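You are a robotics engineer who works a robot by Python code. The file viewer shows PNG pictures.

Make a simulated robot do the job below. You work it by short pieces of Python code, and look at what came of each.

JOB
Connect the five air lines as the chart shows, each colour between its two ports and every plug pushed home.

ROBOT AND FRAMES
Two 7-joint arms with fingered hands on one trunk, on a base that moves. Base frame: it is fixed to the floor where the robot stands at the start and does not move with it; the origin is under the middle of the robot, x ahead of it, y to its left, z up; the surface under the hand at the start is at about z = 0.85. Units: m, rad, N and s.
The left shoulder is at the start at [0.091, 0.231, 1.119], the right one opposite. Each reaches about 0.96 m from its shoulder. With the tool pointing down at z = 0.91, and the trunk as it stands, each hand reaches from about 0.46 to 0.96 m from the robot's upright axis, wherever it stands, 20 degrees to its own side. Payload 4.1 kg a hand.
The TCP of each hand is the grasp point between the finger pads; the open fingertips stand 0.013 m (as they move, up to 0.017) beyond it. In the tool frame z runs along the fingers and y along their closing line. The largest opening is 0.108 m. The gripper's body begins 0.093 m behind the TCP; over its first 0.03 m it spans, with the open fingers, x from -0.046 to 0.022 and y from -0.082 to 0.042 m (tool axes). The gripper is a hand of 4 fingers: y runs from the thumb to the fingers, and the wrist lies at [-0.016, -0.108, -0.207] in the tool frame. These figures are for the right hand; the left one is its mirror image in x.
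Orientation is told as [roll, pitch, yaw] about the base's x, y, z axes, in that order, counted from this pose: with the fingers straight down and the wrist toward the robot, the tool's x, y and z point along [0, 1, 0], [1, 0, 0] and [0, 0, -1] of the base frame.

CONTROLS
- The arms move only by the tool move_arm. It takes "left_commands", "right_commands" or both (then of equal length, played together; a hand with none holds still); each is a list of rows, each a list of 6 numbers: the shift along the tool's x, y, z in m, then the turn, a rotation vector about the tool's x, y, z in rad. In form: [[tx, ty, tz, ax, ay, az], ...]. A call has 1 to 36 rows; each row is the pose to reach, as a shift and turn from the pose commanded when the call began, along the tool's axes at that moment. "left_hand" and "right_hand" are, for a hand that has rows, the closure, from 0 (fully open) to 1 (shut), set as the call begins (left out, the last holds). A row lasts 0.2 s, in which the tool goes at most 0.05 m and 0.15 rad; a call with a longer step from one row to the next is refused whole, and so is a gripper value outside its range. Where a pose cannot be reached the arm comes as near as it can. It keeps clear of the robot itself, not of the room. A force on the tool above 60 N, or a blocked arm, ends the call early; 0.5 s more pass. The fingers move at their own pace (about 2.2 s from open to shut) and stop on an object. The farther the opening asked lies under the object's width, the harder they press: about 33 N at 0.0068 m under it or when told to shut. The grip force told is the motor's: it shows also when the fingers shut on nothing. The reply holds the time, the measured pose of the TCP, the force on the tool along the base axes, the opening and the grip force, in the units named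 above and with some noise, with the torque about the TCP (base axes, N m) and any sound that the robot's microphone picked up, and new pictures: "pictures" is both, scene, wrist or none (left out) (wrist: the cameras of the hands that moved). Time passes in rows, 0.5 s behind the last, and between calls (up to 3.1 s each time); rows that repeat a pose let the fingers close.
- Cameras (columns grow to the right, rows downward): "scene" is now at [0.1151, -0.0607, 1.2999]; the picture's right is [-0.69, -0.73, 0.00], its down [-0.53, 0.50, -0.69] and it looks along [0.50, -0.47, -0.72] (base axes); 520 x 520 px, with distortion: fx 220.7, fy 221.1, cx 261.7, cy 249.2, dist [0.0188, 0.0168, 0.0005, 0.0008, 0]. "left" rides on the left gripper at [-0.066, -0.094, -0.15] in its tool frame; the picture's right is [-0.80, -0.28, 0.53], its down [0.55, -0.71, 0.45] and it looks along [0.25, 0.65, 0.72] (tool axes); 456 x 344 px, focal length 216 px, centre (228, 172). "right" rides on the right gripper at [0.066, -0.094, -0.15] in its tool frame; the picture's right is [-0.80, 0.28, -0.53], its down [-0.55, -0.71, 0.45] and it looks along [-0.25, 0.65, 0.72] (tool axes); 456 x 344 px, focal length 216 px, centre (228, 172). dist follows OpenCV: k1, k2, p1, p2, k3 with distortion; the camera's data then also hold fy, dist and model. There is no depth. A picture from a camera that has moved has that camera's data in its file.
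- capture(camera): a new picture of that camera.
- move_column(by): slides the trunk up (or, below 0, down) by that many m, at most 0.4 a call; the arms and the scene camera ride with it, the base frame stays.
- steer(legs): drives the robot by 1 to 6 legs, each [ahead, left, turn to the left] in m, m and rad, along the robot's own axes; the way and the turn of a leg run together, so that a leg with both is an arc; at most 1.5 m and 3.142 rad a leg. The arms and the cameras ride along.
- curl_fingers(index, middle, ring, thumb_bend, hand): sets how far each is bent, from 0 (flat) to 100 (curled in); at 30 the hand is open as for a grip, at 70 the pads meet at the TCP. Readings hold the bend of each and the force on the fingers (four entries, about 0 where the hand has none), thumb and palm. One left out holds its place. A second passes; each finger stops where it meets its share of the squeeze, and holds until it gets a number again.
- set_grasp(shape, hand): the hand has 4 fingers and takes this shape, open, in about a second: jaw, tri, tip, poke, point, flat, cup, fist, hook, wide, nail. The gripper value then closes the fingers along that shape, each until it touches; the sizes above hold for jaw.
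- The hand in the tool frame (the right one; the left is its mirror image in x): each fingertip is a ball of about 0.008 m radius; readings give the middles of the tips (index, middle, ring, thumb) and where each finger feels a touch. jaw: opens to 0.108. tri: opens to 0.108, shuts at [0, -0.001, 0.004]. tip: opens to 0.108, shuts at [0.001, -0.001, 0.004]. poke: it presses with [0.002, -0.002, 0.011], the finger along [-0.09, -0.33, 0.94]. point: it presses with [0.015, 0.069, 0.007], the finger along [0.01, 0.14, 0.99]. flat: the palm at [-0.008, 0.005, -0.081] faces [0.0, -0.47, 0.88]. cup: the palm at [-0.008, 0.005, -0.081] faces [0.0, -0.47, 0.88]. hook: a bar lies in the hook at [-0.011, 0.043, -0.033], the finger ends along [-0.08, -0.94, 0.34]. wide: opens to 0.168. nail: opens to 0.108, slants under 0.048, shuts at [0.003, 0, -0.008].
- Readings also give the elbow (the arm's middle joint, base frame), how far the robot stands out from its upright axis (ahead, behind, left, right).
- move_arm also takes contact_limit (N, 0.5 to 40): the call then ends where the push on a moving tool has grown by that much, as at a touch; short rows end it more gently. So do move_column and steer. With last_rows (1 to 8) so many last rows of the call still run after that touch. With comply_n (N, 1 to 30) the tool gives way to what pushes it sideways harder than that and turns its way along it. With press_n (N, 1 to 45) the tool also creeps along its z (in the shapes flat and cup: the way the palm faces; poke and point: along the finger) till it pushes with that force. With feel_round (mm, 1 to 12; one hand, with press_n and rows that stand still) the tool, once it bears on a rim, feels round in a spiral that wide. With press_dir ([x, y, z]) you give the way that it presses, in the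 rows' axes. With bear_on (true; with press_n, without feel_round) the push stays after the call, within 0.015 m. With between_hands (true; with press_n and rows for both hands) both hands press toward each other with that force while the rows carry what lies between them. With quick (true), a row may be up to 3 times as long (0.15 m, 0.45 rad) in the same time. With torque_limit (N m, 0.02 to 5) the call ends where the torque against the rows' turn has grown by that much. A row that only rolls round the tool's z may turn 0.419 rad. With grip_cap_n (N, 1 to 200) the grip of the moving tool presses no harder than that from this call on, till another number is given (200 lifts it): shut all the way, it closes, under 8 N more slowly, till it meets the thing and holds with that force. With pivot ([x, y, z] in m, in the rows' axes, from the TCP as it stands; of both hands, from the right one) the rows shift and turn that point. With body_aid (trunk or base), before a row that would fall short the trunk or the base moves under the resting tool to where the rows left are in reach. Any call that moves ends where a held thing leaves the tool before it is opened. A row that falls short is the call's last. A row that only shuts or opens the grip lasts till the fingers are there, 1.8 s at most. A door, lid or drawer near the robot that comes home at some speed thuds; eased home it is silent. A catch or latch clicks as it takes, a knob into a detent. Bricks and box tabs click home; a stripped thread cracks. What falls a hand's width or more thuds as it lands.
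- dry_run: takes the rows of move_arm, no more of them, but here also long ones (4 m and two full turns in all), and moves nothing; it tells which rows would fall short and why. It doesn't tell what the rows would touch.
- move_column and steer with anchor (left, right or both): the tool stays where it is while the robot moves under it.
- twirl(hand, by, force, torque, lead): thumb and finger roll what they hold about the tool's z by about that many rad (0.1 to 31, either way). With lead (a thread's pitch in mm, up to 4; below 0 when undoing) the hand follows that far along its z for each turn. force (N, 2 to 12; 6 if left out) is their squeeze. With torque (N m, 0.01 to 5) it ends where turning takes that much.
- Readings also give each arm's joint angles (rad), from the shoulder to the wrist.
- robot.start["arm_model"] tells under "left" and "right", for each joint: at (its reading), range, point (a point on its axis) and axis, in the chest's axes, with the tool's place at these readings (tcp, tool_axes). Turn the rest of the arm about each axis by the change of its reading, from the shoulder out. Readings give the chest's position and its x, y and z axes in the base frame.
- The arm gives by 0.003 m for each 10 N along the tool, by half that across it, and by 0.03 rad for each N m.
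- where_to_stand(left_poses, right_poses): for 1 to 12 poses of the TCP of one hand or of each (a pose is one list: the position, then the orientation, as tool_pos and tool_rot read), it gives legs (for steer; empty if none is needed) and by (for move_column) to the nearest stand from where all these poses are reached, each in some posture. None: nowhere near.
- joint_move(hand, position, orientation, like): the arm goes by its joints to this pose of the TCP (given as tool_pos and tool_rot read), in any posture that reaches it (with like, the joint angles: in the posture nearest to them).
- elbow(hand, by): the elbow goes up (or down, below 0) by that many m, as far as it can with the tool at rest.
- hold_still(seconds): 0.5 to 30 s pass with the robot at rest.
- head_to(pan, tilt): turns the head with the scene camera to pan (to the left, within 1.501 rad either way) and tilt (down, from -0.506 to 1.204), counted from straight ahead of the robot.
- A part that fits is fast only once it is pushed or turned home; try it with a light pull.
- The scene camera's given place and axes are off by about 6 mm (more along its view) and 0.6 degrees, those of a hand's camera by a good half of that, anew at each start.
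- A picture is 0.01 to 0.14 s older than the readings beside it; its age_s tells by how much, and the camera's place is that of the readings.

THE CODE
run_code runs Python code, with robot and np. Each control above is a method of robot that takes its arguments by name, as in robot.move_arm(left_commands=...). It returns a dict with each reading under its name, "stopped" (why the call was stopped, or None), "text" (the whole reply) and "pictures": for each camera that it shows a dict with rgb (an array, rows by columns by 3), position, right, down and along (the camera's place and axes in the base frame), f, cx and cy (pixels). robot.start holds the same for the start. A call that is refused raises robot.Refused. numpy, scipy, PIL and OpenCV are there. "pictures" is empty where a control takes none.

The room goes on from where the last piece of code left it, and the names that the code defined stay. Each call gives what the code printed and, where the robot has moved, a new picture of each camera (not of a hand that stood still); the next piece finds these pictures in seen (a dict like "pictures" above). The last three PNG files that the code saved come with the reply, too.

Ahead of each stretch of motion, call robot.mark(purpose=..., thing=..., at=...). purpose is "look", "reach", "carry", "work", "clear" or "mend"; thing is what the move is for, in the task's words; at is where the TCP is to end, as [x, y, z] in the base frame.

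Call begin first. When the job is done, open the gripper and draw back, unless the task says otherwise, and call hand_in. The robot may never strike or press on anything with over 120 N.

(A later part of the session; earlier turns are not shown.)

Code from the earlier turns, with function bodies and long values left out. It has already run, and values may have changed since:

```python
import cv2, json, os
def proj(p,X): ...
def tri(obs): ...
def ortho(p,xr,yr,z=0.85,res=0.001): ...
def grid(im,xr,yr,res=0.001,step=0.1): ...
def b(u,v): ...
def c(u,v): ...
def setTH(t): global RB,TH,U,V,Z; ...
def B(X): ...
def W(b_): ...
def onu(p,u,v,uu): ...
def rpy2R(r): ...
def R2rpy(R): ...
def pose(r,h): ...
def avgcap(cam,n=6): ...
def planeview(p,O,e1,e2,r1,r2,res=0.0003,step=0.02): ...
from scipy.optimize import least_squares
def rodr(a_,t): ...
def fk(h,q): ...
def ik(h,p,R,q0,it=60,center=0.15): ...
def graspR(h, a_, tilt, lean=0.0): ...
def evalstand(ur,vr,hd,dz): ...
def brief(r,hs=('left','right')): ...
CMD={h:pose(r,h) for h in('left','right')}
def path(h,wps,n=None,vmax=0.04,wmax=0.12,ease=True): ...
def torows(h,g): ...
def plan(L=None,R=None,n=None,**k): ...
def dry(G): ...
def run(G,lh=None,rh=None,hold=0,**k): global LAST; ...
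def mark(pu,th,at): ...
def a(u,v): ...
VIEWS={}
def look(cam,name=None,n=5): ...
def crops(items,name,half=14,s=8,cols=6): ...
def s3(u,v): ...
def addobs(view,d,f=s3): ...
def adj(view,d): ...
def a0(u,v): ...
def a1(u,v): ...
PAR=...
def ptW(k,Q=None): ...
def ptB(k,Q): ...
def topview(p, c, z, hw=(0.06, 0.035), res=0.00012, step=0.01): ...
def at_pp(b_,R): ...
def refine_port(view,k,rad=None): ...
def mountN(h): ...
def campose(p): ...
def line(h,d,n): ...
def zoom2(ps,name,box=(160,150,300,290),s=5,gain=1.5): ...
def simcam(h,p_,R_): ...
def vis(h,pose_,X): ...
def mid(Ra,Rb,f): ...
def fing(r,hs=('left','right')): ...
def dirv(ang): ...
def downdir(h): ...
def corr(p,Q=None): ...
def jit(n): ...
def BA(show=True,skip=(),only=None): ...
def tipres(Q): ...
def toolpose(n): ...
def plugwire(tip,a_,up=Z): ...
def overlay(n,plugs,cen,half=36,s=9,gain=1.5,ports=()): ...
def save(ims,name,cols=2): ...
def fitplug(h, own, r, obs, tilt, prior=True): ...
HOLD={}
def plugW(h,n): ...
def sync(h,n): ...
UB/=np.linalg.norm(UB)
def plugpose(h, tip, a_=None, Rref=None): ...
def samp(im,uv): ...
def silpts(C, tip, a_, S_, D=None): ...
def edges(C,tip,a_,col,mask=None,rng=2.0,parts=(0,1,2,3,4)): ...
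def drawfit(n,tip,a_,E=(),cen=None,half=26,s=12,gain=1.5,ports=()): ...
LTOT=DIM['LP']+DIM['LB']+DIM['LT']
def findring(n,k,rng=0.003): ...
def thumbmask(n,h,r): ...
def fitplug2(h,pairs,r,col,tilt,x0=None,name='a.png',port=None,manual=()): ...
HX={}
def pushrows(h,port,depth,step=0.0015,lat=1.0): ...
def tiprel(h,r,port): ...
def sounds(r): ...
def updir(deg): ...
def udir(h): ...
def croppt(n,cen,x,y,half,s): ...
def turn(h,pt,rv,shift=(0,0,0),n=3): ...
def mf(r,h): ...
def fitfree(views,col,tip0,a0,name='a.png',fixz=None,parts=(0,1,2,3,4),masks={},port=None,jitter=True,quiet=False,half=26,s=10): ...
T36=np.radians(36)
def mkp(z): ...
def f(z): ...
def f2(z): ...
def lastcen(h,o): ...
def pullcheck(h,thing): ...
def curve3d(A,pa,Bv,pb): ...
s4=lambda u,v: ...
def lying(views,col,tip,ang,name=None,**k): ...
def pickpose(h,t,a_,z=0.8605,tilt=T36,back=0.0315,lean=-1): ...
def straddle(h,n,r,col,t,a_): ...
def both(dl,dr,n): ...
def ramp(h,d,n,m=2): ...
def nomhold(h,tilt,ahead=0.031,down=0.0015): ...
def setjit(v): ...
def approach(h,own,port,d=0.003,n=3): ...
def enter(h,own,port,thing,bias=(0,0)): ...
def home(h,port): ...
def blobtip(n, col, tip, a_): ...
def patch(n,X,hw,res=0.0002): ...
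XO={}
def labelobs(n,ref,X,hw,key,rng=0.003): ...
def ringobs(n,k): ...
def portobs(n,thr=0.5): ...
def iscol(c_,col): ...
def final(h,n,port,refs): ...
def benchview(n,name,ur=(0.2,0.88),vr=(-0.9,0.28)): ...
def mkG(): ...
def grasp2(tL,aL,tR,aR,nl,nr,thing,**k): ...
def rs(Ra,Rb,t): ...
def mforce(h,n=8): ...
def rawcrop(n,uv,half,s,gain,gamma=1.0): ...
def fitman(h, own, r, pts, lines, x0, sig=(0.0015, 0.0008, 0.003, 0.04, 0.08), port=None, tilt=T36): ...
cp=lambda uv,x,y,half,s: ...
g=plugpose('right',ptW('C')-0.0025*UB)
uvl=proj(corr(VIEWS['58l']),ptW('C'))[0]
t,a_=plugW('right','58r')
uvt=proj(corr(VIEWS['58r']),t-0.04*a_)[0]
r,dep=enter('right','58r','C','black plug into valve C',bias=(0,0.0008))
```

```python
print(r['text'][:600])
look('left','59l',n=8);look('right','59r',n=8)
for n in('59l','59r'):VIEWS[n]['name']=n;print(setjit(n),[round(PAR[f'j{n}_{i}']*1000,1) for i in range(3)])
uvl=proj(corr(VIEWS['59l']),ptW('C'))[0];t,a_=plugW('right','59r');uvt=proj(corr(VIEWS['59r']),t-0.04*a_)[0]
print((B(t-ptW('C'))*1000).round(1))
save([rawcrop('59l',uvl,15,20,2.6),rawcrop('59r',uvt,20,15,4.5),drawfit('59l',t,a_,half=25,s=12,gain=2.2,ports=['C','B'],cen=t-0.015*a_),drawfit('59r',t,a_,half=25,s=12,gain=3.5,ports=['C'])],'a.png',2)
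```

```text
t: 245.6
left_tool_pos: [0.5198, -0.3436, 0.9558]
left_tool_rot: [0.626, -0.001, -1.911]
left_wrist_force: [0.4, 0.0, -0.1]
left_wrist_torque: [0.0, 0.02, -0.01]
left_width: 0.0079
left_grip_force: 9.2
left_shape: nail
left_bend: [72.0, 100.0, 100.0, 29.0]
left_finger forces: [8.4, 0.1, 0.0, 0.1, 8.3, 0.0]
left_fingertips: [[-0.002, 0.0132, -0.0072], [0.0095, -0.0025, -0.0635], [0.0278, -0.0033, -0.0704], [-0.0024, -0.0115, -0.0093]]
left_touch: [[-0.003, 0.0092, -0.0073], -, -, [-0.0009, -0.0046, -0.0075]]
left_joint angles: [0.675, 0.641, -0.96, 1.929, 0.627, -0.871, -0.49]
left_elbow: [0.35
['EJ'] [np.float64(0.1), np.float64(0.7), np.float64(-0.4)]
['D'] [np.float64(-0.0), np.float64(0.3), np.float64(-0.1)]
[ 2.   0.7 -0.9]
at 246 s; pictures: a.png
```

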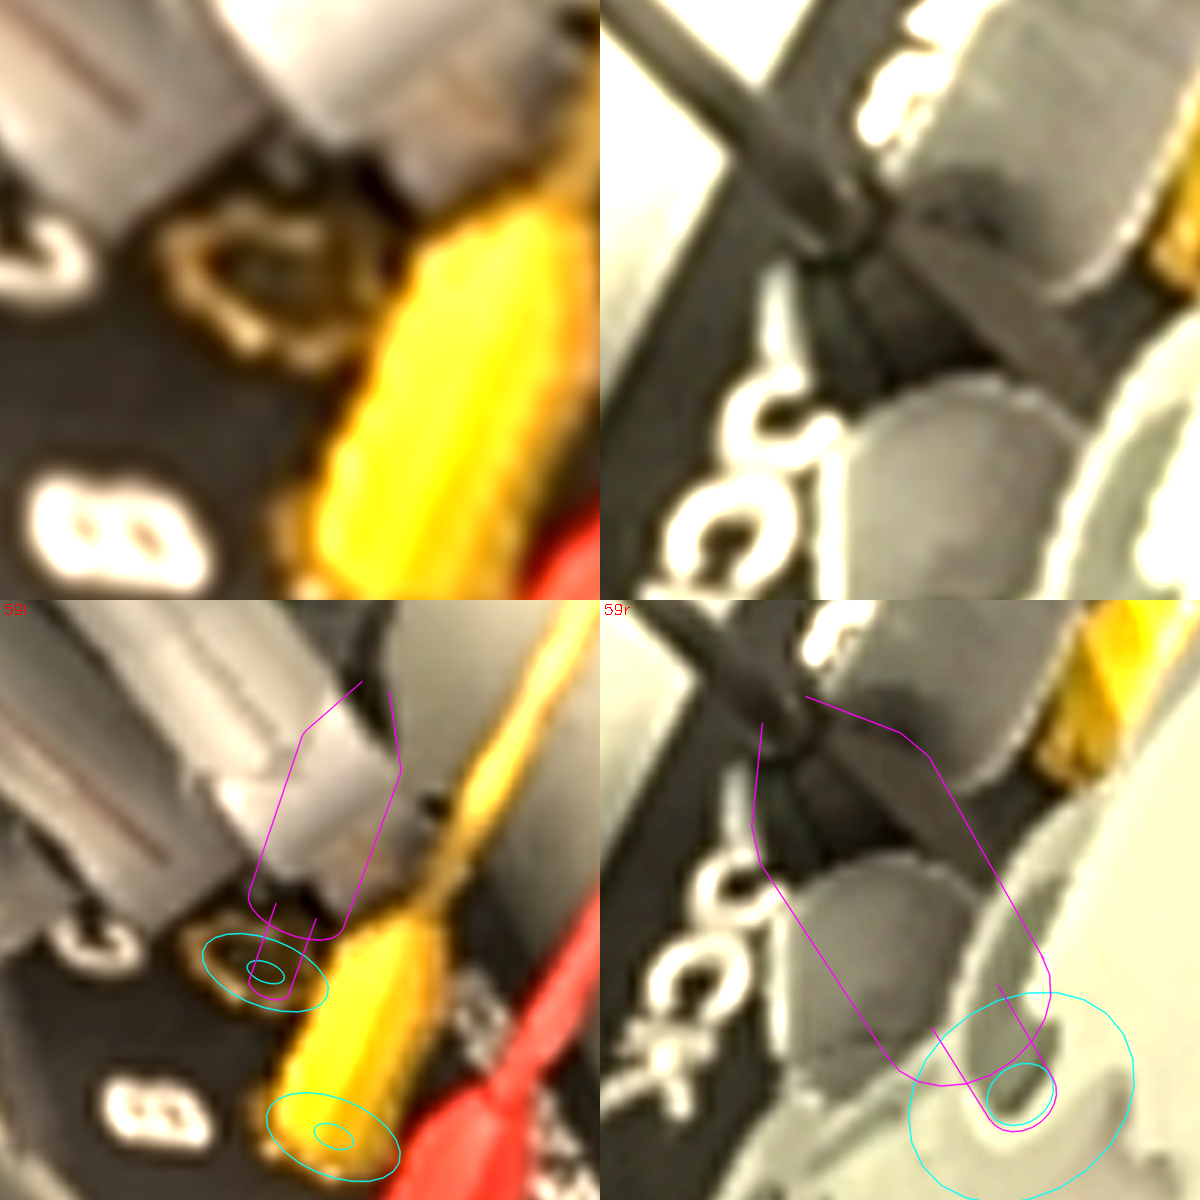

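```python
def gridim(im,step=100):
    im=im.copy()
    for x in range(0,im.shape[1],step):
        for y in range(0,im.shape[0],step): cv2.drawMarker(im,(x,y),(255,0,255),0,7,1)
    return im
uvc=uvt+np.array([2,2])
a1=rawcrop('58r',uvc,15,20,5.5);a2=rawcrop('59r',uvc,15,20,5.5)
uvl2=uvl+np.array([5,-8])
b1=rawcrop('58l',uvl2,20,15,3.0);b2=rawcrop('59l',uvl2,20,15,3.0)
save([gridim(x) for x in(a1,a2,b1,b2)],'a.png',2)
```

```text
at 246 s; pictures: a.png
```

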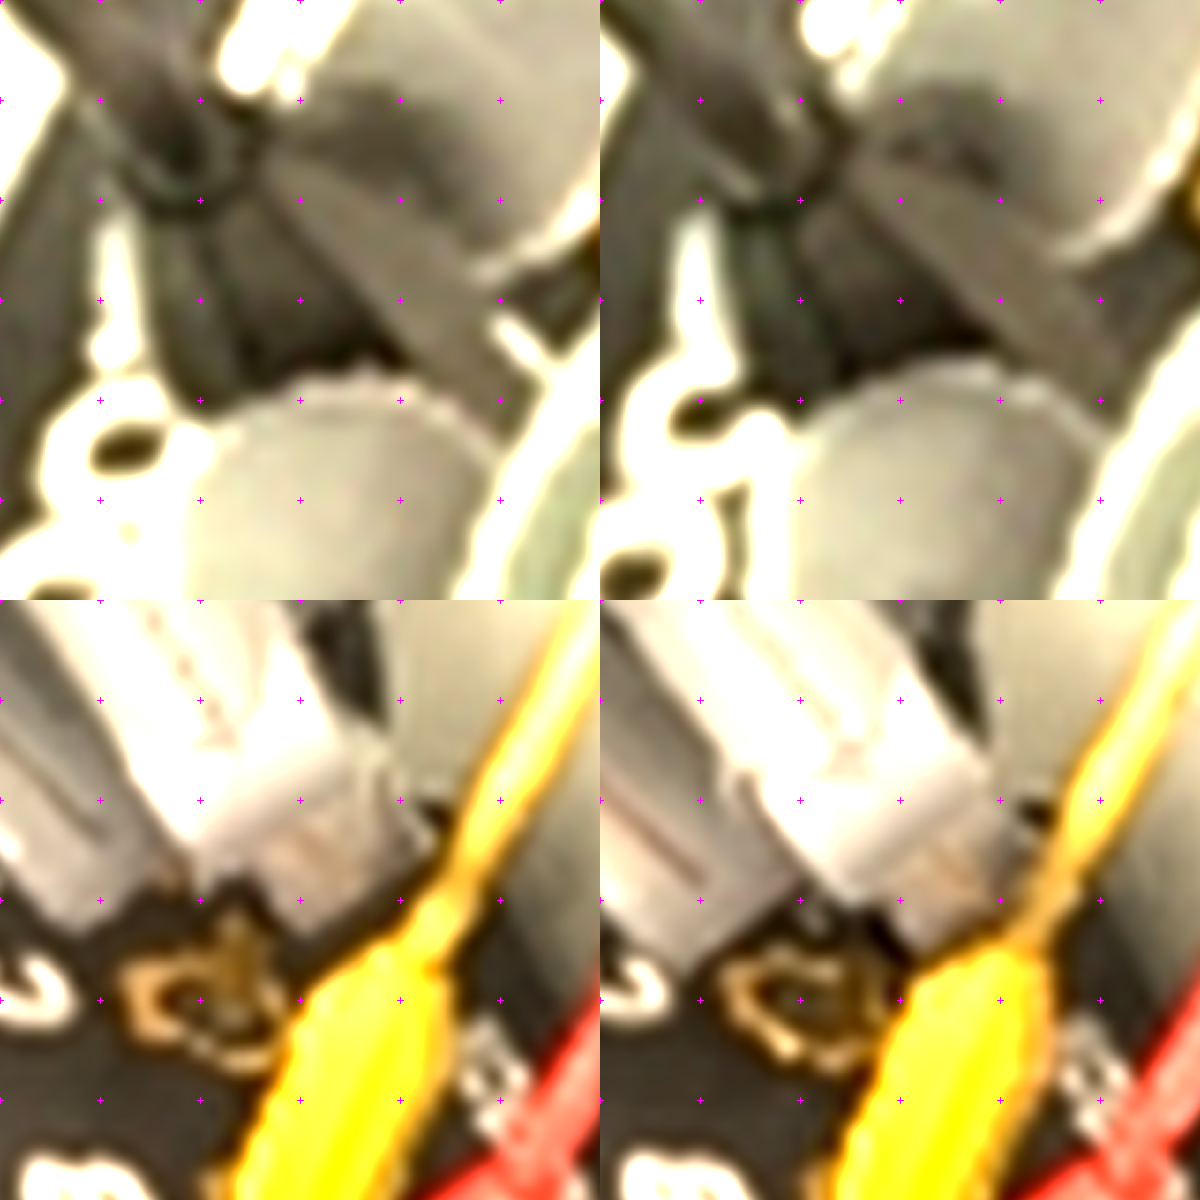

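```python
look('left','60l',n=20);look('right','60r',n=20)
for n in('60l','60r'):VIEWS[n]['name']=n;print(setjit(n),[round(PAR[f'j{n}_{i}']*1000,1) for i in range(3)])
def stretch(n,uv,half,s,lo,hi):
    C=VIEWS[n];M=np.array([[1/s,0,uv[0]-half+0.5/s],[0,1/s,uv[1]-half+0.5/s]])
    im=cv2.warpAffine(C['rgb'].astype(np.float32),M,(2*half*s,2*half*s),flags=cv2.INTER_CUBIC|cv2.WARP_INVERSE_MAP)
    return (np.clip((im-lo)/(hi-lo),0,1)*255).astype(np.uint8)
uvc=np.round(uvt+np.array([3,2]));uvl=np.round(proj(corr(VIEWS['60l']),ptW('C'))[0]+[2,-3])
print(uvc,uvl,VIEWS['60r']['rgb'].dtype)
save([gridim(stretch('60r',uvc,20,20,8,55)),gridim(stretch('60l',uvl,10,40,10,90))],'a.png',2)
```

```text
['EJ'] [np.float64(0.1), np.float64(0.7), np.float64(-0.4)]
['D'] [np.float64(-0.0), np.float64(0.3), np.float64(-0.1)]
[227. 209.] [216. 126.] uint8
at 246 s; pictures: a.png
```

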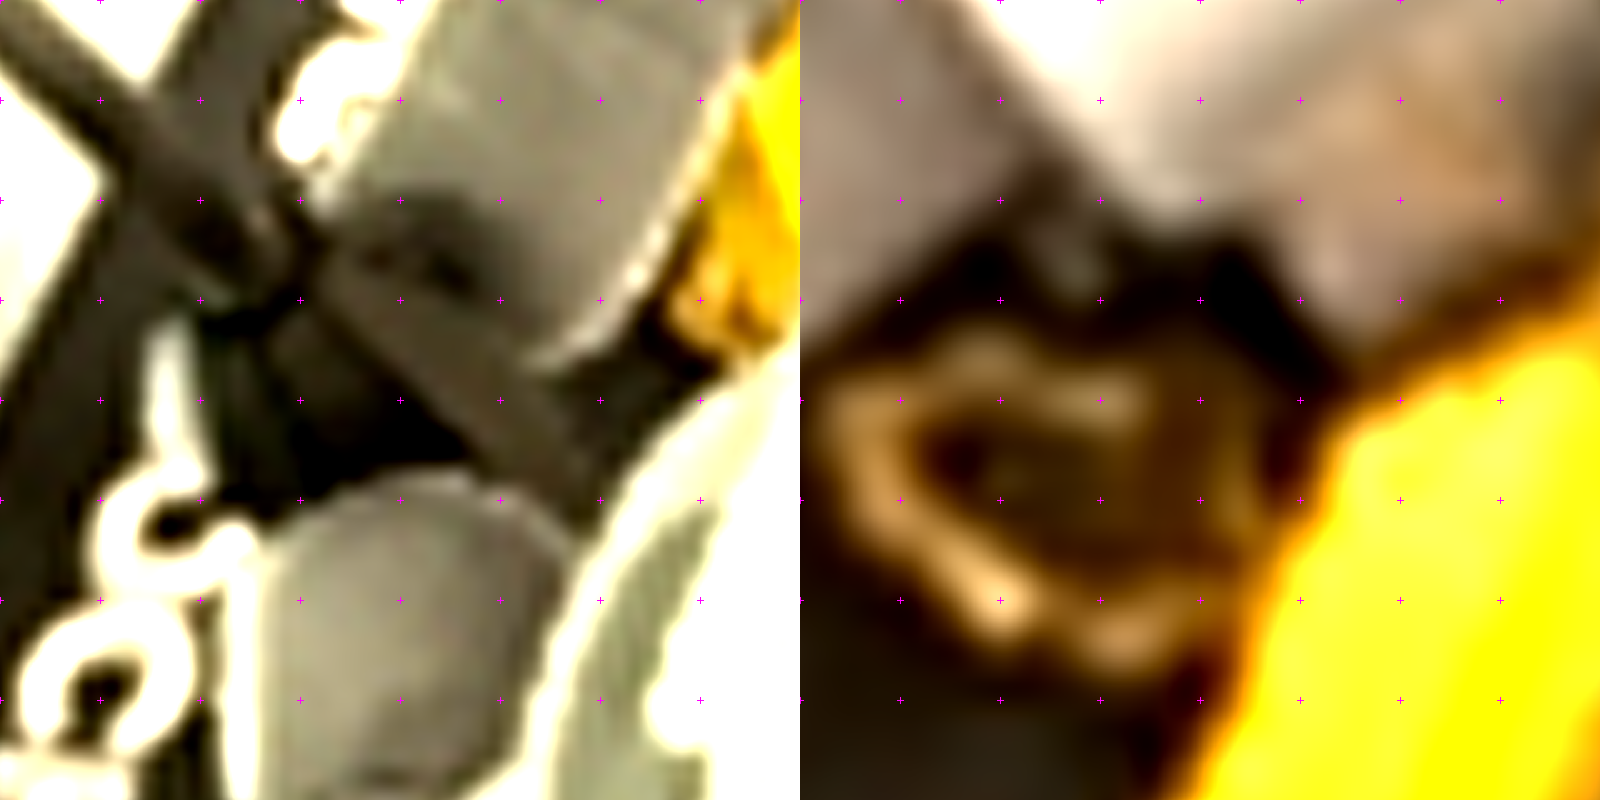

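```python
def fitman(h,own,r,pts,lines,x0,sig=(0.0015,0.001,0.003,0.1,0.1),port=None,tilt=T36,edgs=()):
    ft=np.array(r[h+'_fingertips']);m=(ft[0]+ft[3])/2
    s_=-1 if h=='right' else 1
    a0=np.array([s_*np.cos(tilt),0,np.sin(tilt)]);d0=np.array([-s_*np.sin(tilt),0,np.cos(tilt)]);y0=np.array([0,1.,0])
    def mk(x):
        a_=a0+x[3]*y0+x[4]*d0;a_/=np.linalg.norm(a_);return m+x[1]*y0+x[2]*d0+x[0]*a_,a_
    def Wd(x):
        HOLD[h]=mk(x);return plugW(h,own)
    def ld(P,uv):
        d=P[1]-P[0];d=d/np.linalg.norm(d);return d[0]*(uv[1]-P[0][1])-d[1]*(uv[0]-P[0][0])
    def f(x):
        t,a_=Wd(x);res=list((x-x0)/np.array(sig))
        for v,dd,uv,sg in pts: res+=list((proj(corr(VIEWS[v]),t-dd*a_)[0]-uv)/sg)
        for v,uv,sg in lines: res.append(ld(proj(corr(VIEWS[v]),[t,t-0.04*a_]),uv)/sg)
        for v,part,uv,sg in edgs:
            ds=[ld(silpts(corr(VIEWS[v]),t,a_,[(part,0,sd),(part,1,sd)]),uv) for sd in(-1,1)]
            res.append(min(ds,key=abs)/sg)
        return res
    s=least_squares(f,np.array(x0,float),x_scale=[.001,.001,.001,.03,.03]);x=s.x;t,a_=Wd(x);HX[h]=x
    cov=np.linalg.inv(s.jac.T@s.jac);sm=np.array([B(Wd(z)[0]) for z in np.random.multivariate_normal(x,cov,60)]);Wd(x)
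    print('ahead,y,down',(x[:3]*1000).round(1),'yaw,pitchdown',np.degrees(x[3:]).round(1),'aB',B(a_).round(3),'res',s.fun.round(1))
    if port: print('tip - port',(B(t-ptW(port))*1000).round(1),'±',(sm.std(0)*1000).round(1))
    return t,a_
XO.setdefault('60l',{})['C']=cp(uvl,260,495,10,40);print(setjit('60l'),[round(PAR[f'j60l_{i}']*1000,1) for i in range(3)])
print(proj(corr(VIEWS['60l']),ptW('C'))[0]-XO['60l']['C'])
o=lambda x,y:cp(uvc,x,y,20,20);l=lambda x,y:cp(uvl,x-800,y,10,40)
t,a_=fitman('right','60r',r,[('60r',LTOT,o(235,252),0.5)],[('60l',l(1200,400),0.35),('60l',l(1165,510),0.35)],np.array([0.034,0.0,0.004,0,0]),port='C',
  edgs=[('60r',2,o(190,330),0.4),('60r',2,o(200,420),0.4),('60r',1,o(545,380),0.4),('60r',1,o(595,470),0.4)])
save([drawfit('60r',t,a_,half=25,s=12,gain=3.5,ports=['C']),drawfit('60l',t,a_,half=25,s=12,gain=2.2,ports=['C','B'],cen=t-0.015*a_)],'a.png')
```

```text
['EJ', 'C'] [np.float64(0.9), np.float64(0.3), np.float64(-1.2)]
[0.7748 0.5142]
ahead,y,down [35.3  0.1  4.2] yaw,pitchdown [ 4.8 -1.9] aB [ 0.995  0.095 -0.003] res [ 0.8  0.1  0.1  0.8 -0.3  0.6 -0.1  0.2  0.1 -0.5  1.4  0.6 -0.7]
tip - port [ 1.2  4.4 -1.3] ± [0.9 0.7 0.5]
at 246 s; pictures: a.png
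```

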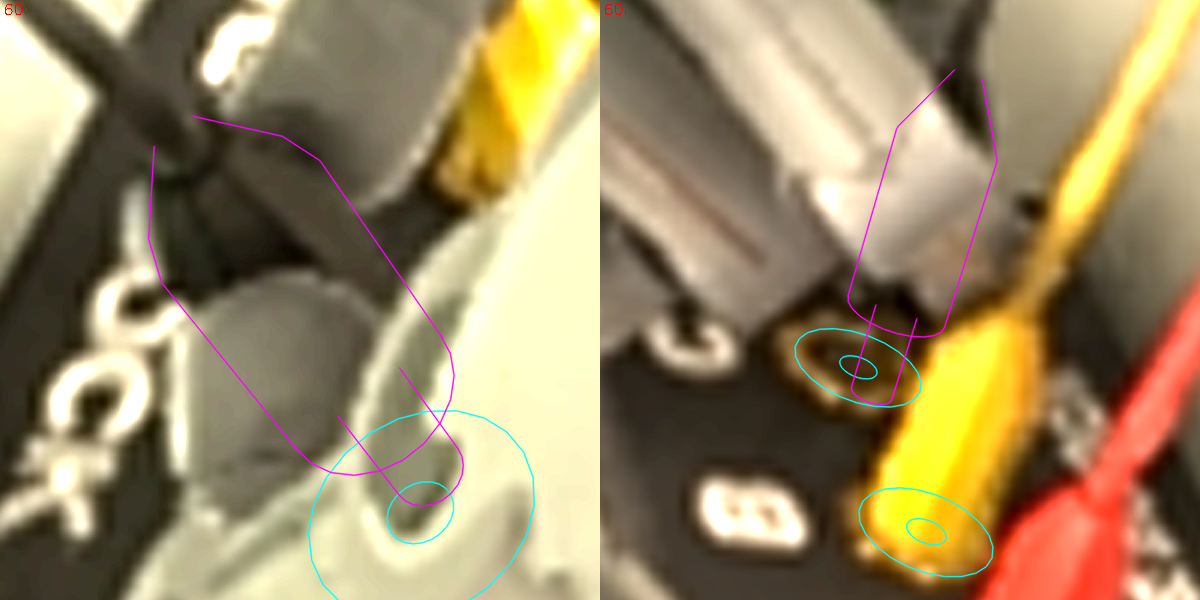

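```python
dl=proj(corr(VIEWS['60l']),ptW('C'))[0]-XO['60l']['C']
uv58=uvt+np.array([2,2]);o8=lambda x,y:cp(uv58,x,y,15,20)
uvl58=proj(corr(VIEWS['58l']),ptW('C'))[0];l8=lambda x,y:uvl58+(np.array([x,y])-[280,283])/20
print('before touch')
fitman('right','58r',r,[('58r',LTOT,o8(180,155),0.5)],[('58l',l8(322,200),0.35),('58l',l8(305,255),0.35)],np.array([0.034,0.0,0.004,0,0]),port='C',
  edgs=[('58r',2,o8(133,230),0.4),('58r',2,o8(148,330),0.4),('58r',1,o8(490,320),0.4),('58r',1,o8(530,385),0.4)])
print('now')
t,a_=fitman('right','60r',r,[('60r',LTOT,o(235,252),0.5)],[('60l',l(1200,400)+dl,0.35),('60l',l(1165,510)+dl,0.35)],np.array([0.034,0.0,0.004,0,0]),port='C',
  edgs=[('60r',2,o(190,330),0.4),('60r',2,o(200,420),0.4),('60r',1,o(545,380),0.4),('60r',1,o(595,470),0.4)])
```

```text
before touch
ahead,y,down [36.6 -0.1  4.1] yaw,pitchdown [ 3.2 -1.1] aB [ 0.998  0.066 -0.016] res [ 1.7 -0.1  0.   0.6 -0.2  0.8  0.2  0.3  0.2 -0.7  2.4 -0.4 -0.5]
tip - port [-2.2  2.4 -0.2] ± [1.1 0.8 0.4]
now
ahead,y,down [35.5  0.5  4.6] yaw,pitchdown [ 6.1 -0.6] aB [ 0.993  0.117 -0.027] res [ 1.   0.5  0.2  1.1 -0.1  0.8  0.1  0.5  0.1 -0.5  1.7  0.5 -0.7]
tip - port [ 1.4  5.6 -2.6] ± [1.1 0.8 0.5]
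at 246 s; pictures: none, as the robot has not moved
```

```python
sync('right','60r')
p0,Rs=CMD['right']
aim=UB+0.02*V;aim/=np.linalg.norm(aim)
g=plugpose('right',ptW('C')-0.0018*UB-0.0003*V,a_=aim)
print(B(g[0])-B(p0))
mark('mend','black plug, centre on valve C',g[0])
G={'right':[(p0-0.0025*UB,Rs),((p0+g[0])/2-0.002*UB,rs(Rs,g[1],0.5)),g]}
r=run(G,hold=1);brief(r,['right']);fing(r,['right'])
look('left','61l',n=14);look('right','61r',n=14)
for n in('61l','61r'):VIEWS[n]['name']=n;print(setjit(n),[round(PAR[f'j{n}_{i}']*1000,1) for i in range(3)])
t,a_=plugW('right','61r');print((B(t-ptW('C'))*1000).round(1),B(a_).round(3))
save([gridim(stretch('61r',uvc,20,20,8,65)),gridim(stretch('61l',uvl,10,40,10,100))],'a.png',2)
```

```text
[-0.0035 -0.0032  0.0018]
t 246.9 stopped None
right B [ 0.6225 -0.3538  0.902 ] rpy [-0.628, 0.065, 1.135] F(uvz) [ 0.1 -0.4 -0.6] w 0.0057 gf 9.2 q [1.152, 0.977, -1.841, 1.689, -0.096, -0.202, 0.646] elbow [ 0.33 -0.67  1.27]
right [9.2, 0.0, 0.0, 0.0, 8.4, 0.0] [0.003, 0.0119, -0.0072] [0.0003, -0.0118, -0.0072] [[0.0021, 0.0071, -0.0051], None, None, [0.0012, -0.0077, -0.0029]]
['EJ'] [np.float64(0.1), np.float64(0.7), np.float64(-0.4)]
[] [0.0, 0.0, 0.0]
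[-2.3 -2.4  1.1] [1.    0.02  0.001]
at 247 s; pictures: scene, right, a.png
```

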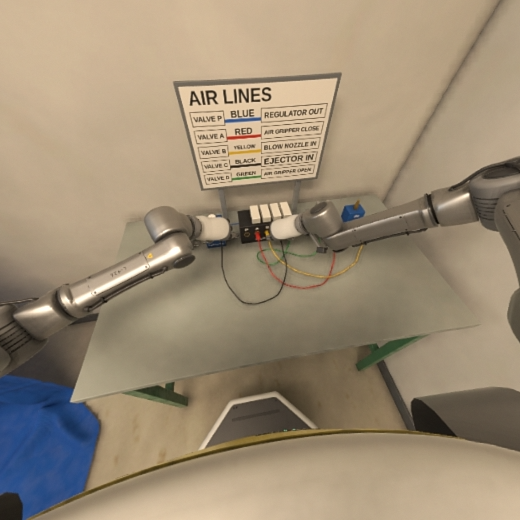

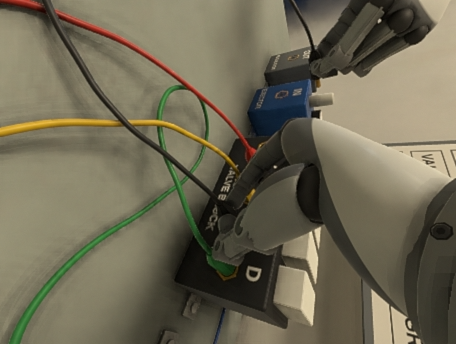

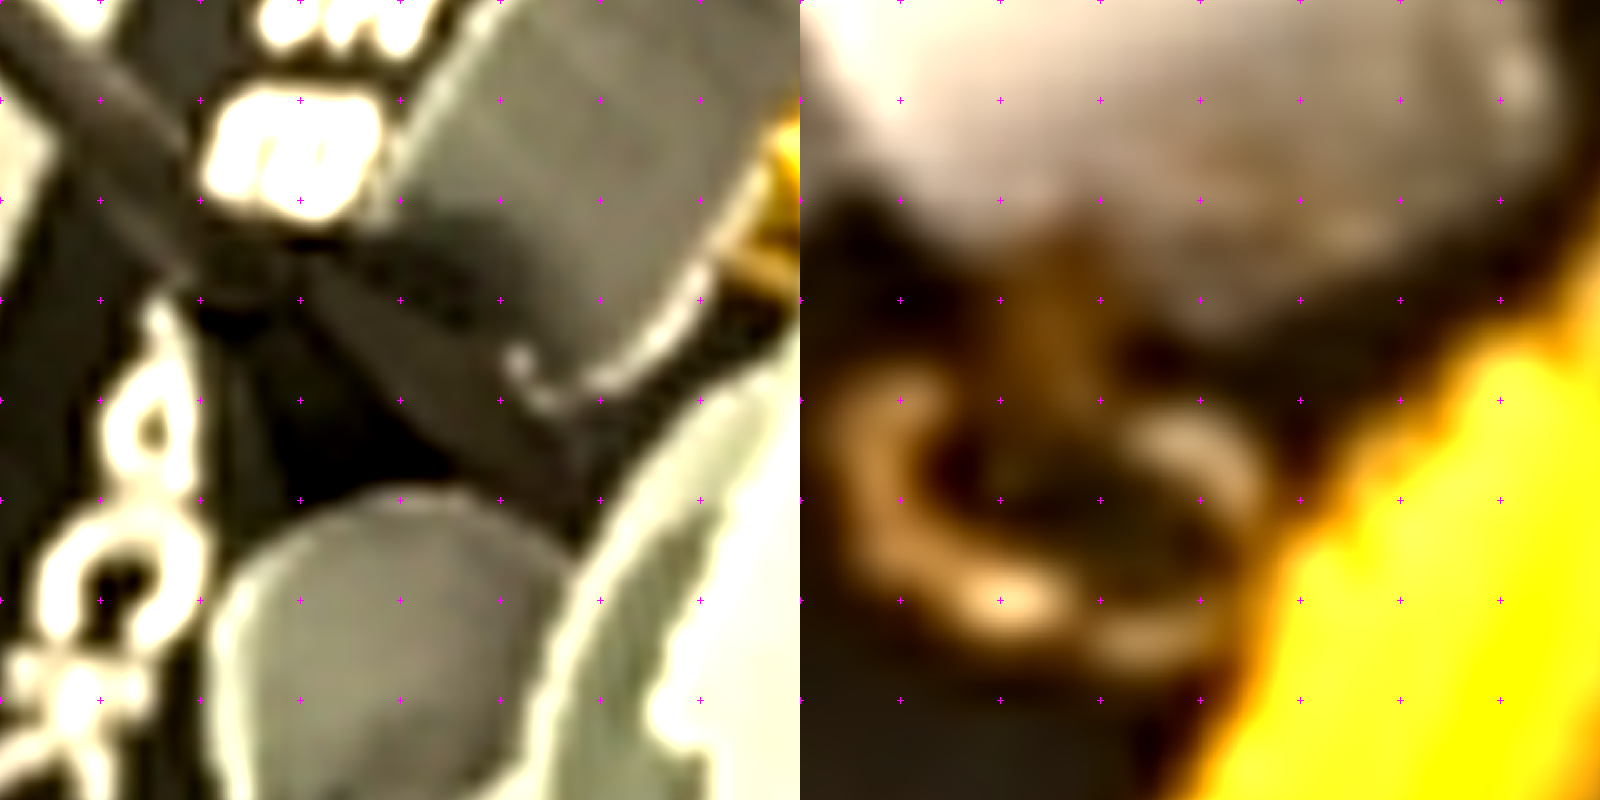

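```python
XD=ptW('D')+0.0235*Z-0.003*UB*0
def tieown(n,ref='60r'):
    labelobs(n,ref,XD,(0.009,0.008),'lD');XO[n].pop('D',None);print(setjit(n),[round(PAR[f'j{n}_{i}']*1000,1) for i in range(3)])
print(findring('61r','D')[1:])
tieown('61r')
dl=proj(corr(VIEWS['61l']),ptW('C'))[0]-l(1060,505)
t,a_=fitman('right','61r',r,[('61r',LTOT,o(238,262),0.6)],[('61l',l(1058,300)+dl,0.35),('61l',l(1020,420)+dl,0.35)],np.array([0.0345,0.0,0.004,0,0]),port='C',
  edgs=[('61r',2,o(188,335),0.4),('61r',2,o(197,450),0.4),('61r',2,o(310,235),0.5),('61r',1,o(508,375),0.4),('61r',1,o(570,470),0.5)])
save([drawfit('61r',t,a_,half=25,s=12,gain=3.5,ports=['C']),drawfit('61l',t,a_,half=25,s=12,gain=2.2,ports=['C','B'],cen=t-0.015*a_),drawfit('61r',t,a_,half=50,s=6,gain=2.5,ports=['C','D'],cen=ptW('D')),drawfit('60r',t,a_,half=50,s=6,gain=2.5,ports=['C','D'],cen=ptW('D'))],'a.png',2)
```

```text
(0.4642152190208435, array([-1.2,  0.2]))
61r lD 0.99 -1.0 0.4
['lD'] [np.float64(-0.0), np.float64(0.9), np.float64(-0.2)]
ahead,y,down [35.1  0.3  5.7] yaw,pitchdown [ 2.  -1.9] aB [ 0.998 -0.05   0.03 ] res [ 0.4  0.3  0.6  0.3 -0.3  0.3  0.1 -0.2  0.5 -0.7  1.5  0.4 -0.5 -0.2]
tip - port [-1.2 -4.6  1.4] ± [0.9 0.9 0.6]
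at 247 s; pictures: a.png
```

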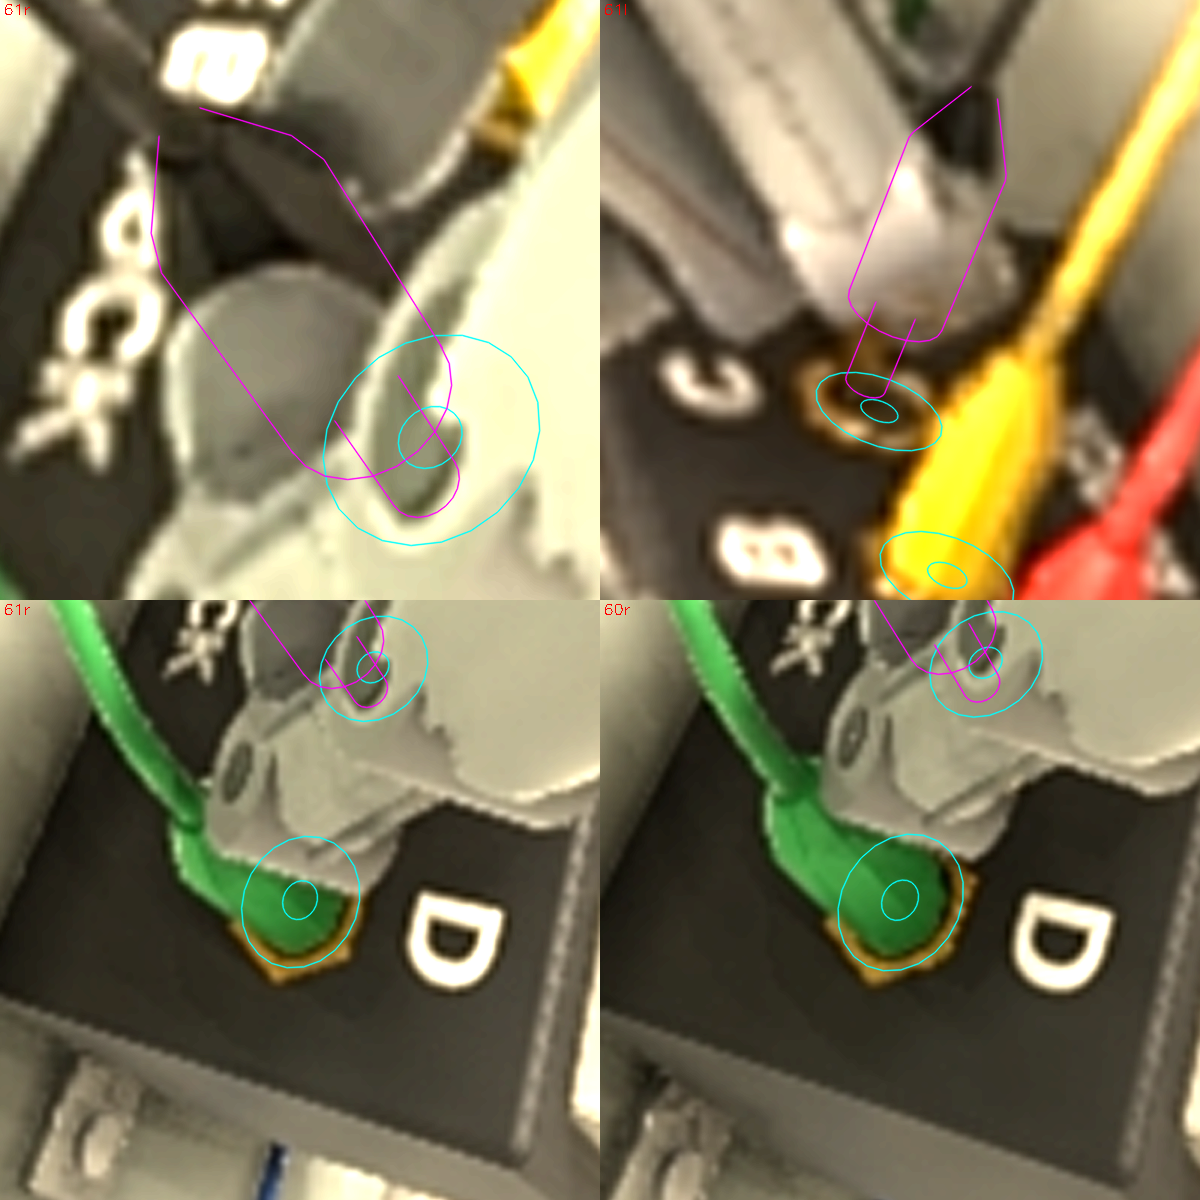

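```python
sync('right','61r')
p0,Rs=CMD['right']
aim=UB-0.015*V+0.01*Z;aim/=np.linalg.norm(aim)
g=plugpose('right',ptW('C')-0.0015*UB-0.0004*V+0.0002*Z,a_=aim)
print(B(g[0])-B(p0))
mark('mend','black plug, centre on valve C',g[0])
r=run(plan(R=[g],n=2),hold=1);brief(r,['right']);fing(r,['right'])
look('left','62l',n=14);look('right','62r',n=14)
for n in('62l','62r'):VIEWS[n]['name']=n
setjit('62l');tieown('62r')
t,a_=plugW('right','62r');print((B(t-ptW('C'))*1000).round(1),B(a_).round(3))
save([gridim(stretch('62r',uvc,20,20,8,65)),gridim(stretch('62l',uvl,10,40,10,100))],'a.png',2)
```

```text
[-0.0003  0.0031 -0.0006]
t 248.0 stopped None
right B [ 0.623  -0.3508  0.9036] rpy [-0.606, 0.063, 1.17] F(uvz) [-0.6  0.3 -0.1] w 0.0057 gf 9.3 q [1.171, 0.972, -1.861, 1.672, -0.08, -0.152, 0.635] elbow [ 0.33 -0.66  1.27]
right [9.1, 0.0, 0.0, 0.1, 8.4, 0.1] [0.003, 0.0119, -0.0072] [0.0003, -0.0118, -0.0072] [[0.0018, 0.007, -0.0056], None, None, [0.0012, -0.0069, -0.0026]]
62r lD 0.99 -0.2 0.8
['D', 'lD'] [np.float64(-0.2), np.float64(0.2), np.float64(-0.6)]
[-0.5  0.4  0.7] [ 1.    -0.014  0.011]
at 248 s; pictures: scene, right, a.png
```

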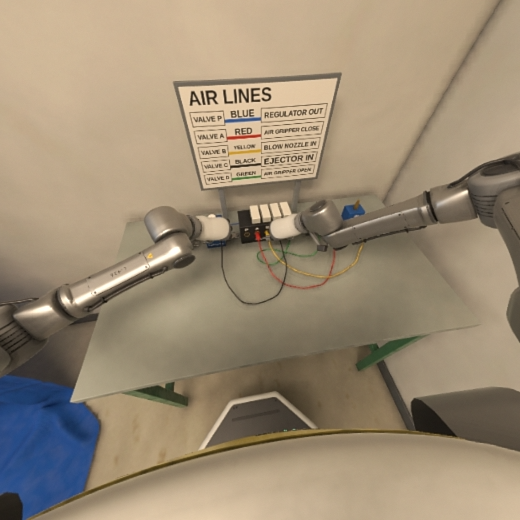

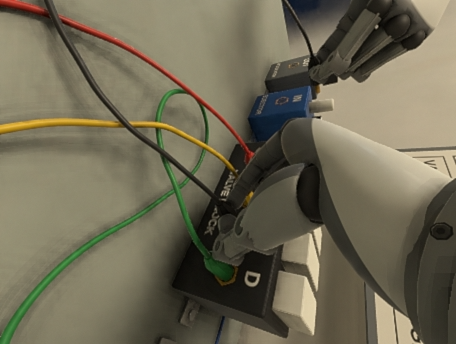

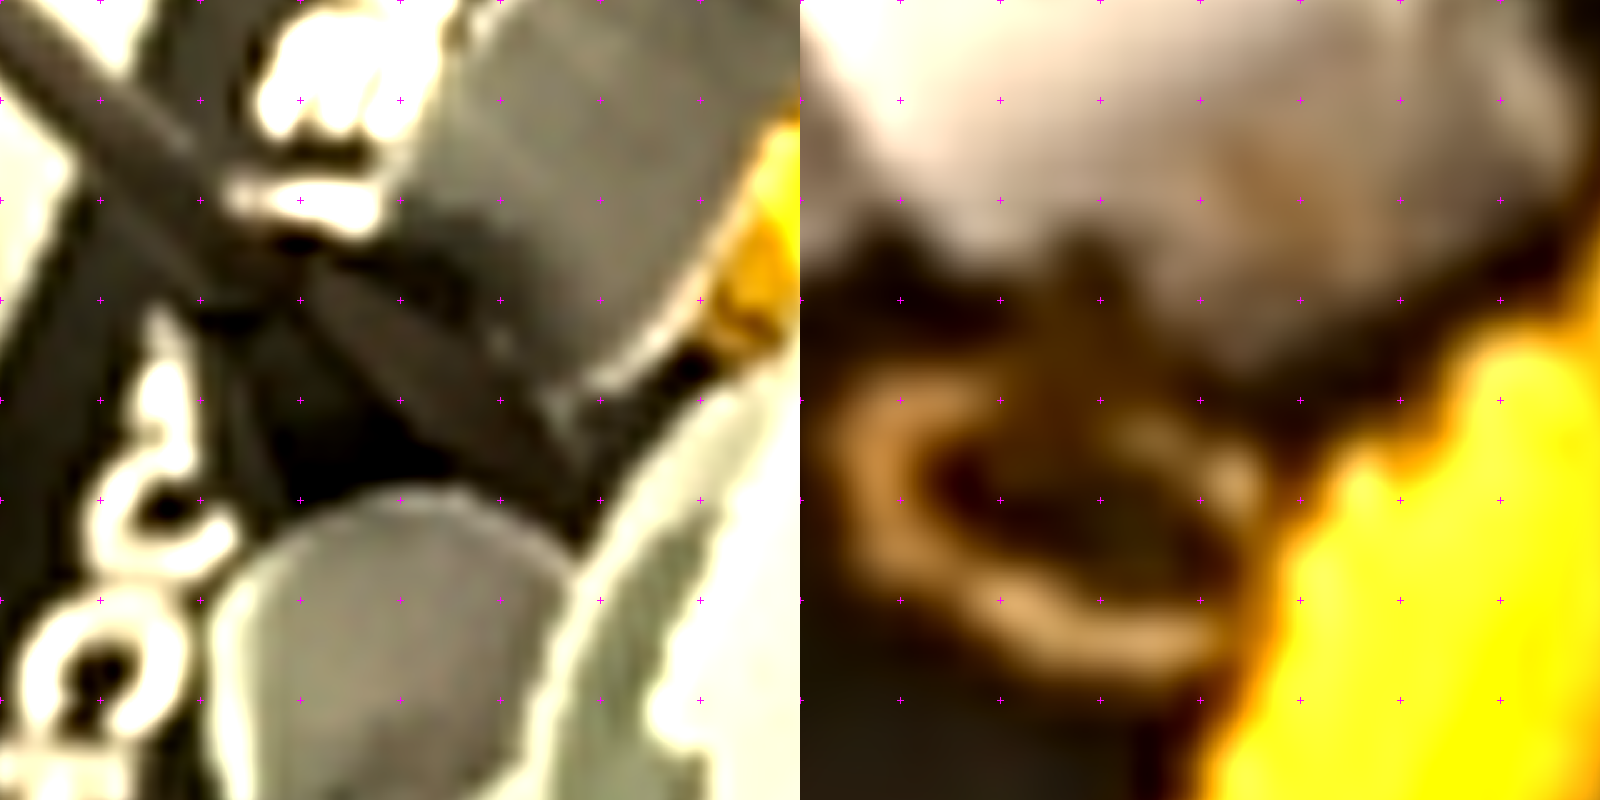

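```python
dl=proj(corr(VIEWS['62l']),ptW('C'))[0]-l(1067,510)
t,a_=fitman('right','62r',r,[('62r',LTOT,o(240,264),0.6)],[('62l',l(1090,320)+dl,0.3),('62l',l(1035,450)+dl,0.3)],np.array([0.0345,0.0,0.004,0,0]),port='C',
  edgs=[('62r',2,o(188,335),0.4),('62r',2,o(197,450),0.4),('62r',2,o(320,238),0.5),('62r',1,o(492,350),0.4),('62r',1,o(548,420),0.4)])
def enter2(h,own,port,thing,bias=(0,0),lim=5):
    sync(h,own);p0,Rs=CMD[h];tip=p0+Rs@HOLD[h][0];e=ptW(port)+bias[0]*V+bias[1]*Z-tip;d=e@UB;e=e-d*UB
    u0=tip@UB;print('correction',(B(e)*1000).round(1))
    s=[0,0.0003,0.001,0.002,0.003,0.004]+list(np.arange(0.0055,d+0.0125,0.002))
    G={h:[(p0+UB*x+e,Rs) for i,x in enumerate(s)]}
    mark('work',thing,G[h][-1][0])
    r=run(G,contact_limit=lim);brief(r,[h]);fing(r,[h])
    dep=(pose(r,h)[0]-p0)@UB-d;print('depth mm',round(dep*1000,1),sounds(r));return r,dep
```

```text
ahead,y,down [34.9 -0.   5.2] yaw,pitchdown [ 1.2 -3.9] aB [ 0.999 -0.025  0.047] res [ 0.2 -0.   0.4  0.2 -0.7 -0.2 -0.1  0.1 -0.  -0.7  1.   0.5 -0.8  0.2]
tip - port [-0.7 -0.2  2.4] ± [0.9 1.1 0.6]
at 248 s; pictures: none, as the robot has not moved
```

```python
r,dep=enter2('right','62r','C','black plug into valve C',bias=(0.0003,0.0001))
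```

```text
correction [-0.   0.5 -2.3]
t 250.2 stopped stopped in row 9 (right hand): the force on the tool changed by as much as was asked; the commanded pose now lies on the row's line, as far along as the tool got
right B [ 0.6261 -0.349   0.9002] rpy [-0.606, 0.063, 1.172] F(uvz) [ 0.1  0.1 -0.8] w 0.0047 gf 18.1 q [1.169, 0.962, -1.857, 1.656, -0.077, -0.145, 0.632] elbow [ 0.33 -0.66  1.27]
right [14.7, 0.0, 0.0, 0.0, 14.8, 0.0] [0.0152, 0.0094, -0.0074] [0.0025, -0.0112, -0.0078] [[0.0117, 0.0056, -0.0039], None, None, [0.0072, -0.0078, -0.0015]]
depth mm 2.9 []
at 251 s; pictures: scene, right
```

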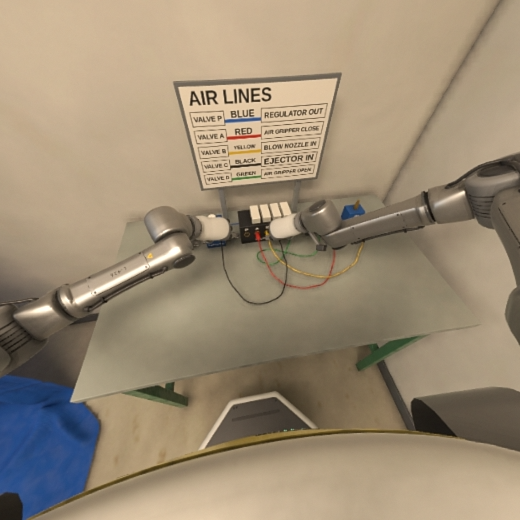

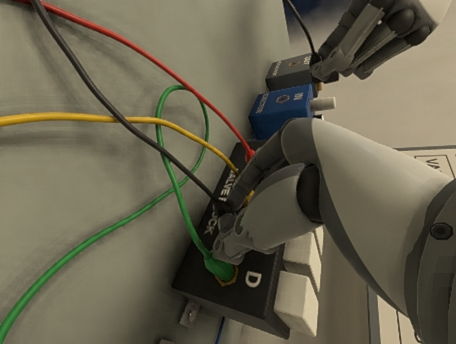

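```python
look('left','63l',n=14);look('right','63r',n=14)
for n in('63l','63r'):VIEWS[n]['name']=n
setjit('63l');tieown('63r')
t,a_=plugW('right','63r');print((B(t-ptW('C'))*1000).round(1),B(a_).round(3))
save([gridim(stretch('63r',uvc,40,10,8,100)),gridim(stretch('63l',uvl+[3,-8],20,20,10,140))],'a.png',2)
```

```text
63r lD 1.0 -0.4 -0.8
['D', 'lD'] [np.float64(0.3), np.float64(0.3), np.float64(0.7)]
[ 3.   0.6 -0. ] [ 0.999 -0.026  0.046]
at 251 s; pictures: a.png
```

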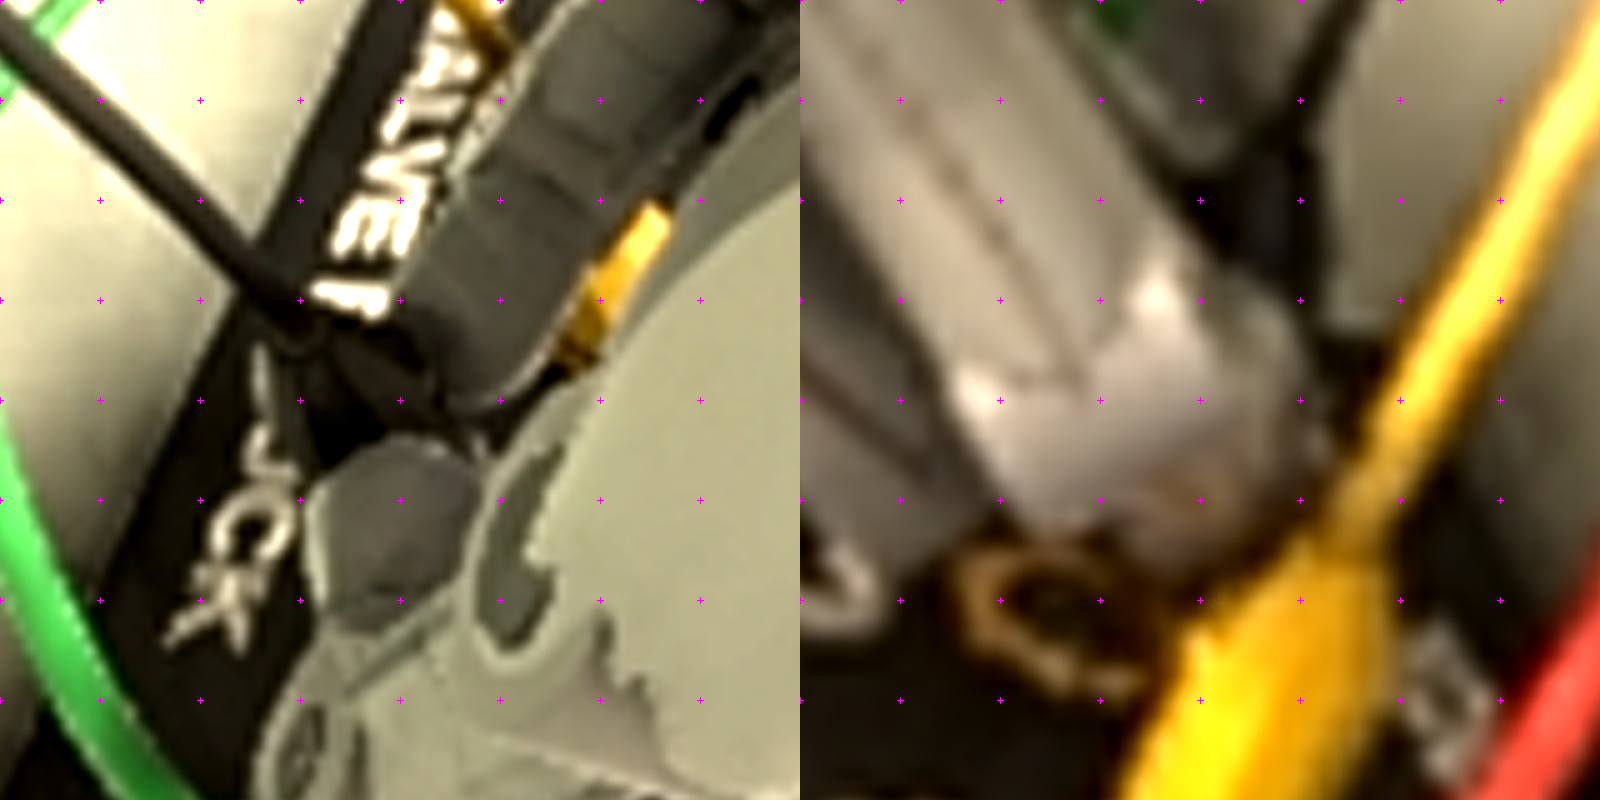

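```python
look('scene','63s',n=5);VIEWS['63s']['name']='63s'
def topv(n,u0,u1,v0,v1,z=0.853,res=0.0007,gain=1.3):
    return np.clip(planeview(corr(VIEWS[n]),W((0,0,z)),-V,-U,(-v1,-v0),(-u1,-u0),res=res,step=0.05)*gain,0,255).astype(np.uint8)
save([topv('63s',0.28,0.70,-0.62,-0.05),topv('63r',0.28,0.70,-0.62,-0.05)],'a.png',2)
```

```text
at 251 s; pictures: a.png
```

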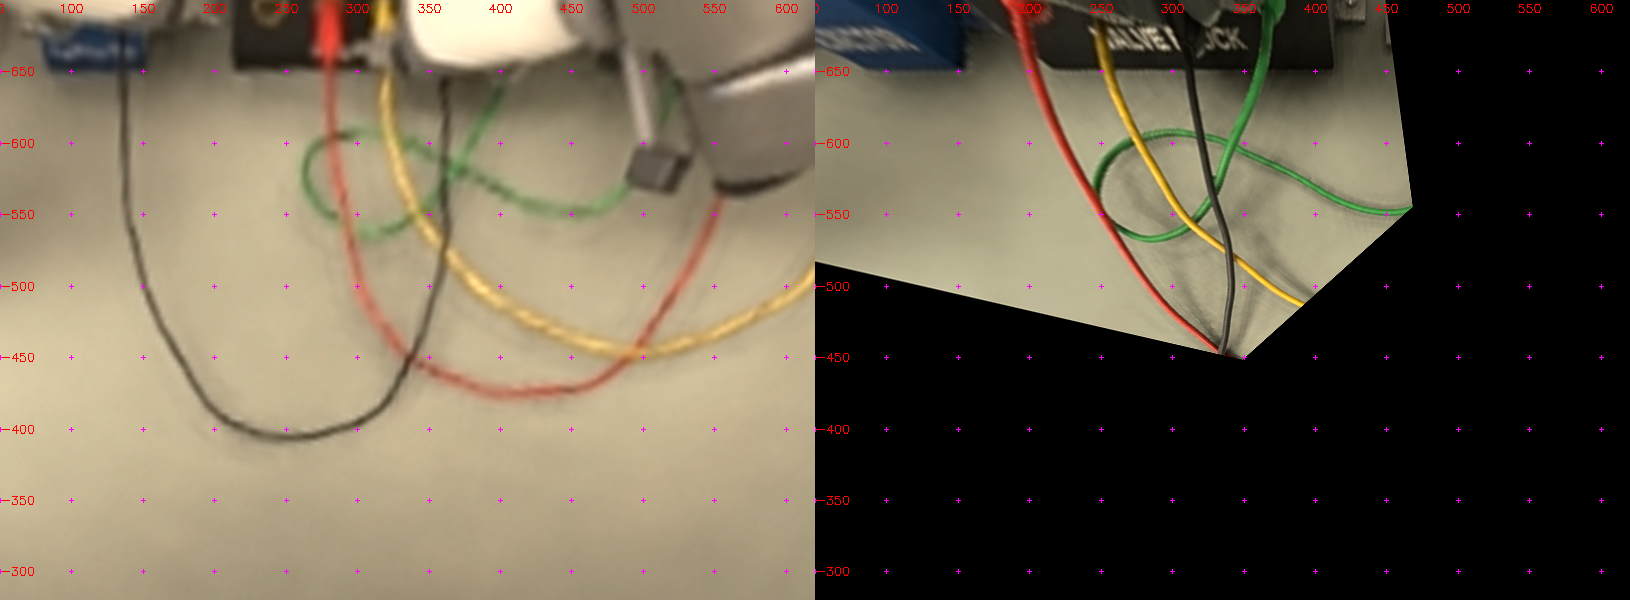

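```python
sync('right','63r');p0,Rs=CMD['right']
Rg=graspR('right',UB,T36,np.radians(-1))
wp=[(p0+W((-0.012,0,0.006)),Rs),(p0+W((-0.04,-0.012,0.03)),Rs),at_pp((0.522,-0.44,0.905),Rg),at_pp((0.509,-0.455,0.872),Rg)]
G=plan(R=wp,vmax=0.02,wmax=0.08)
print(len(G['right']),dry(G).split('\n')[0])
mark('mend','black plug, rest it on the bench to regrip',at_pp((0.509,-0.455,0.862),Rg)[0])
r=run(G,rh=1.0,grip_cap_n=10);brief(r,['right']);fing(r,['right'])
look('right','64r');VIEWS['64r']['name']='64r'
if not r['stopped']:
    t,a_=plugW('right','64r')
    save([drawfit('64r',t,a_,half=40,s=8,gain=1.8)],'a.png')
```

```text
12 every row is in reach
t 253.4 stopped stopped in row 12 (right hand): the held thing left the tool; the commanded pose is now the measured one
right B [ 0.5222 -0.4462  0.8908] rpy [-0.62, -0.01, 1.228] F(uvz) [-0.5 -0.4  0. ] w 0.0 gf 6.7 q [0.749, 1.255, -1.524, 1.829, -0.281, 0.019, 0.51] elbow [ 0.2  -0.75  1.24]
right [0.1, 0.0, 0.0, 0.1, 0.0, 0.0] [0.0038, 0.0063, -0.0092] [0.0028, -0.0065, -0.0105] None
at 253 s; pictures: scene, right
```

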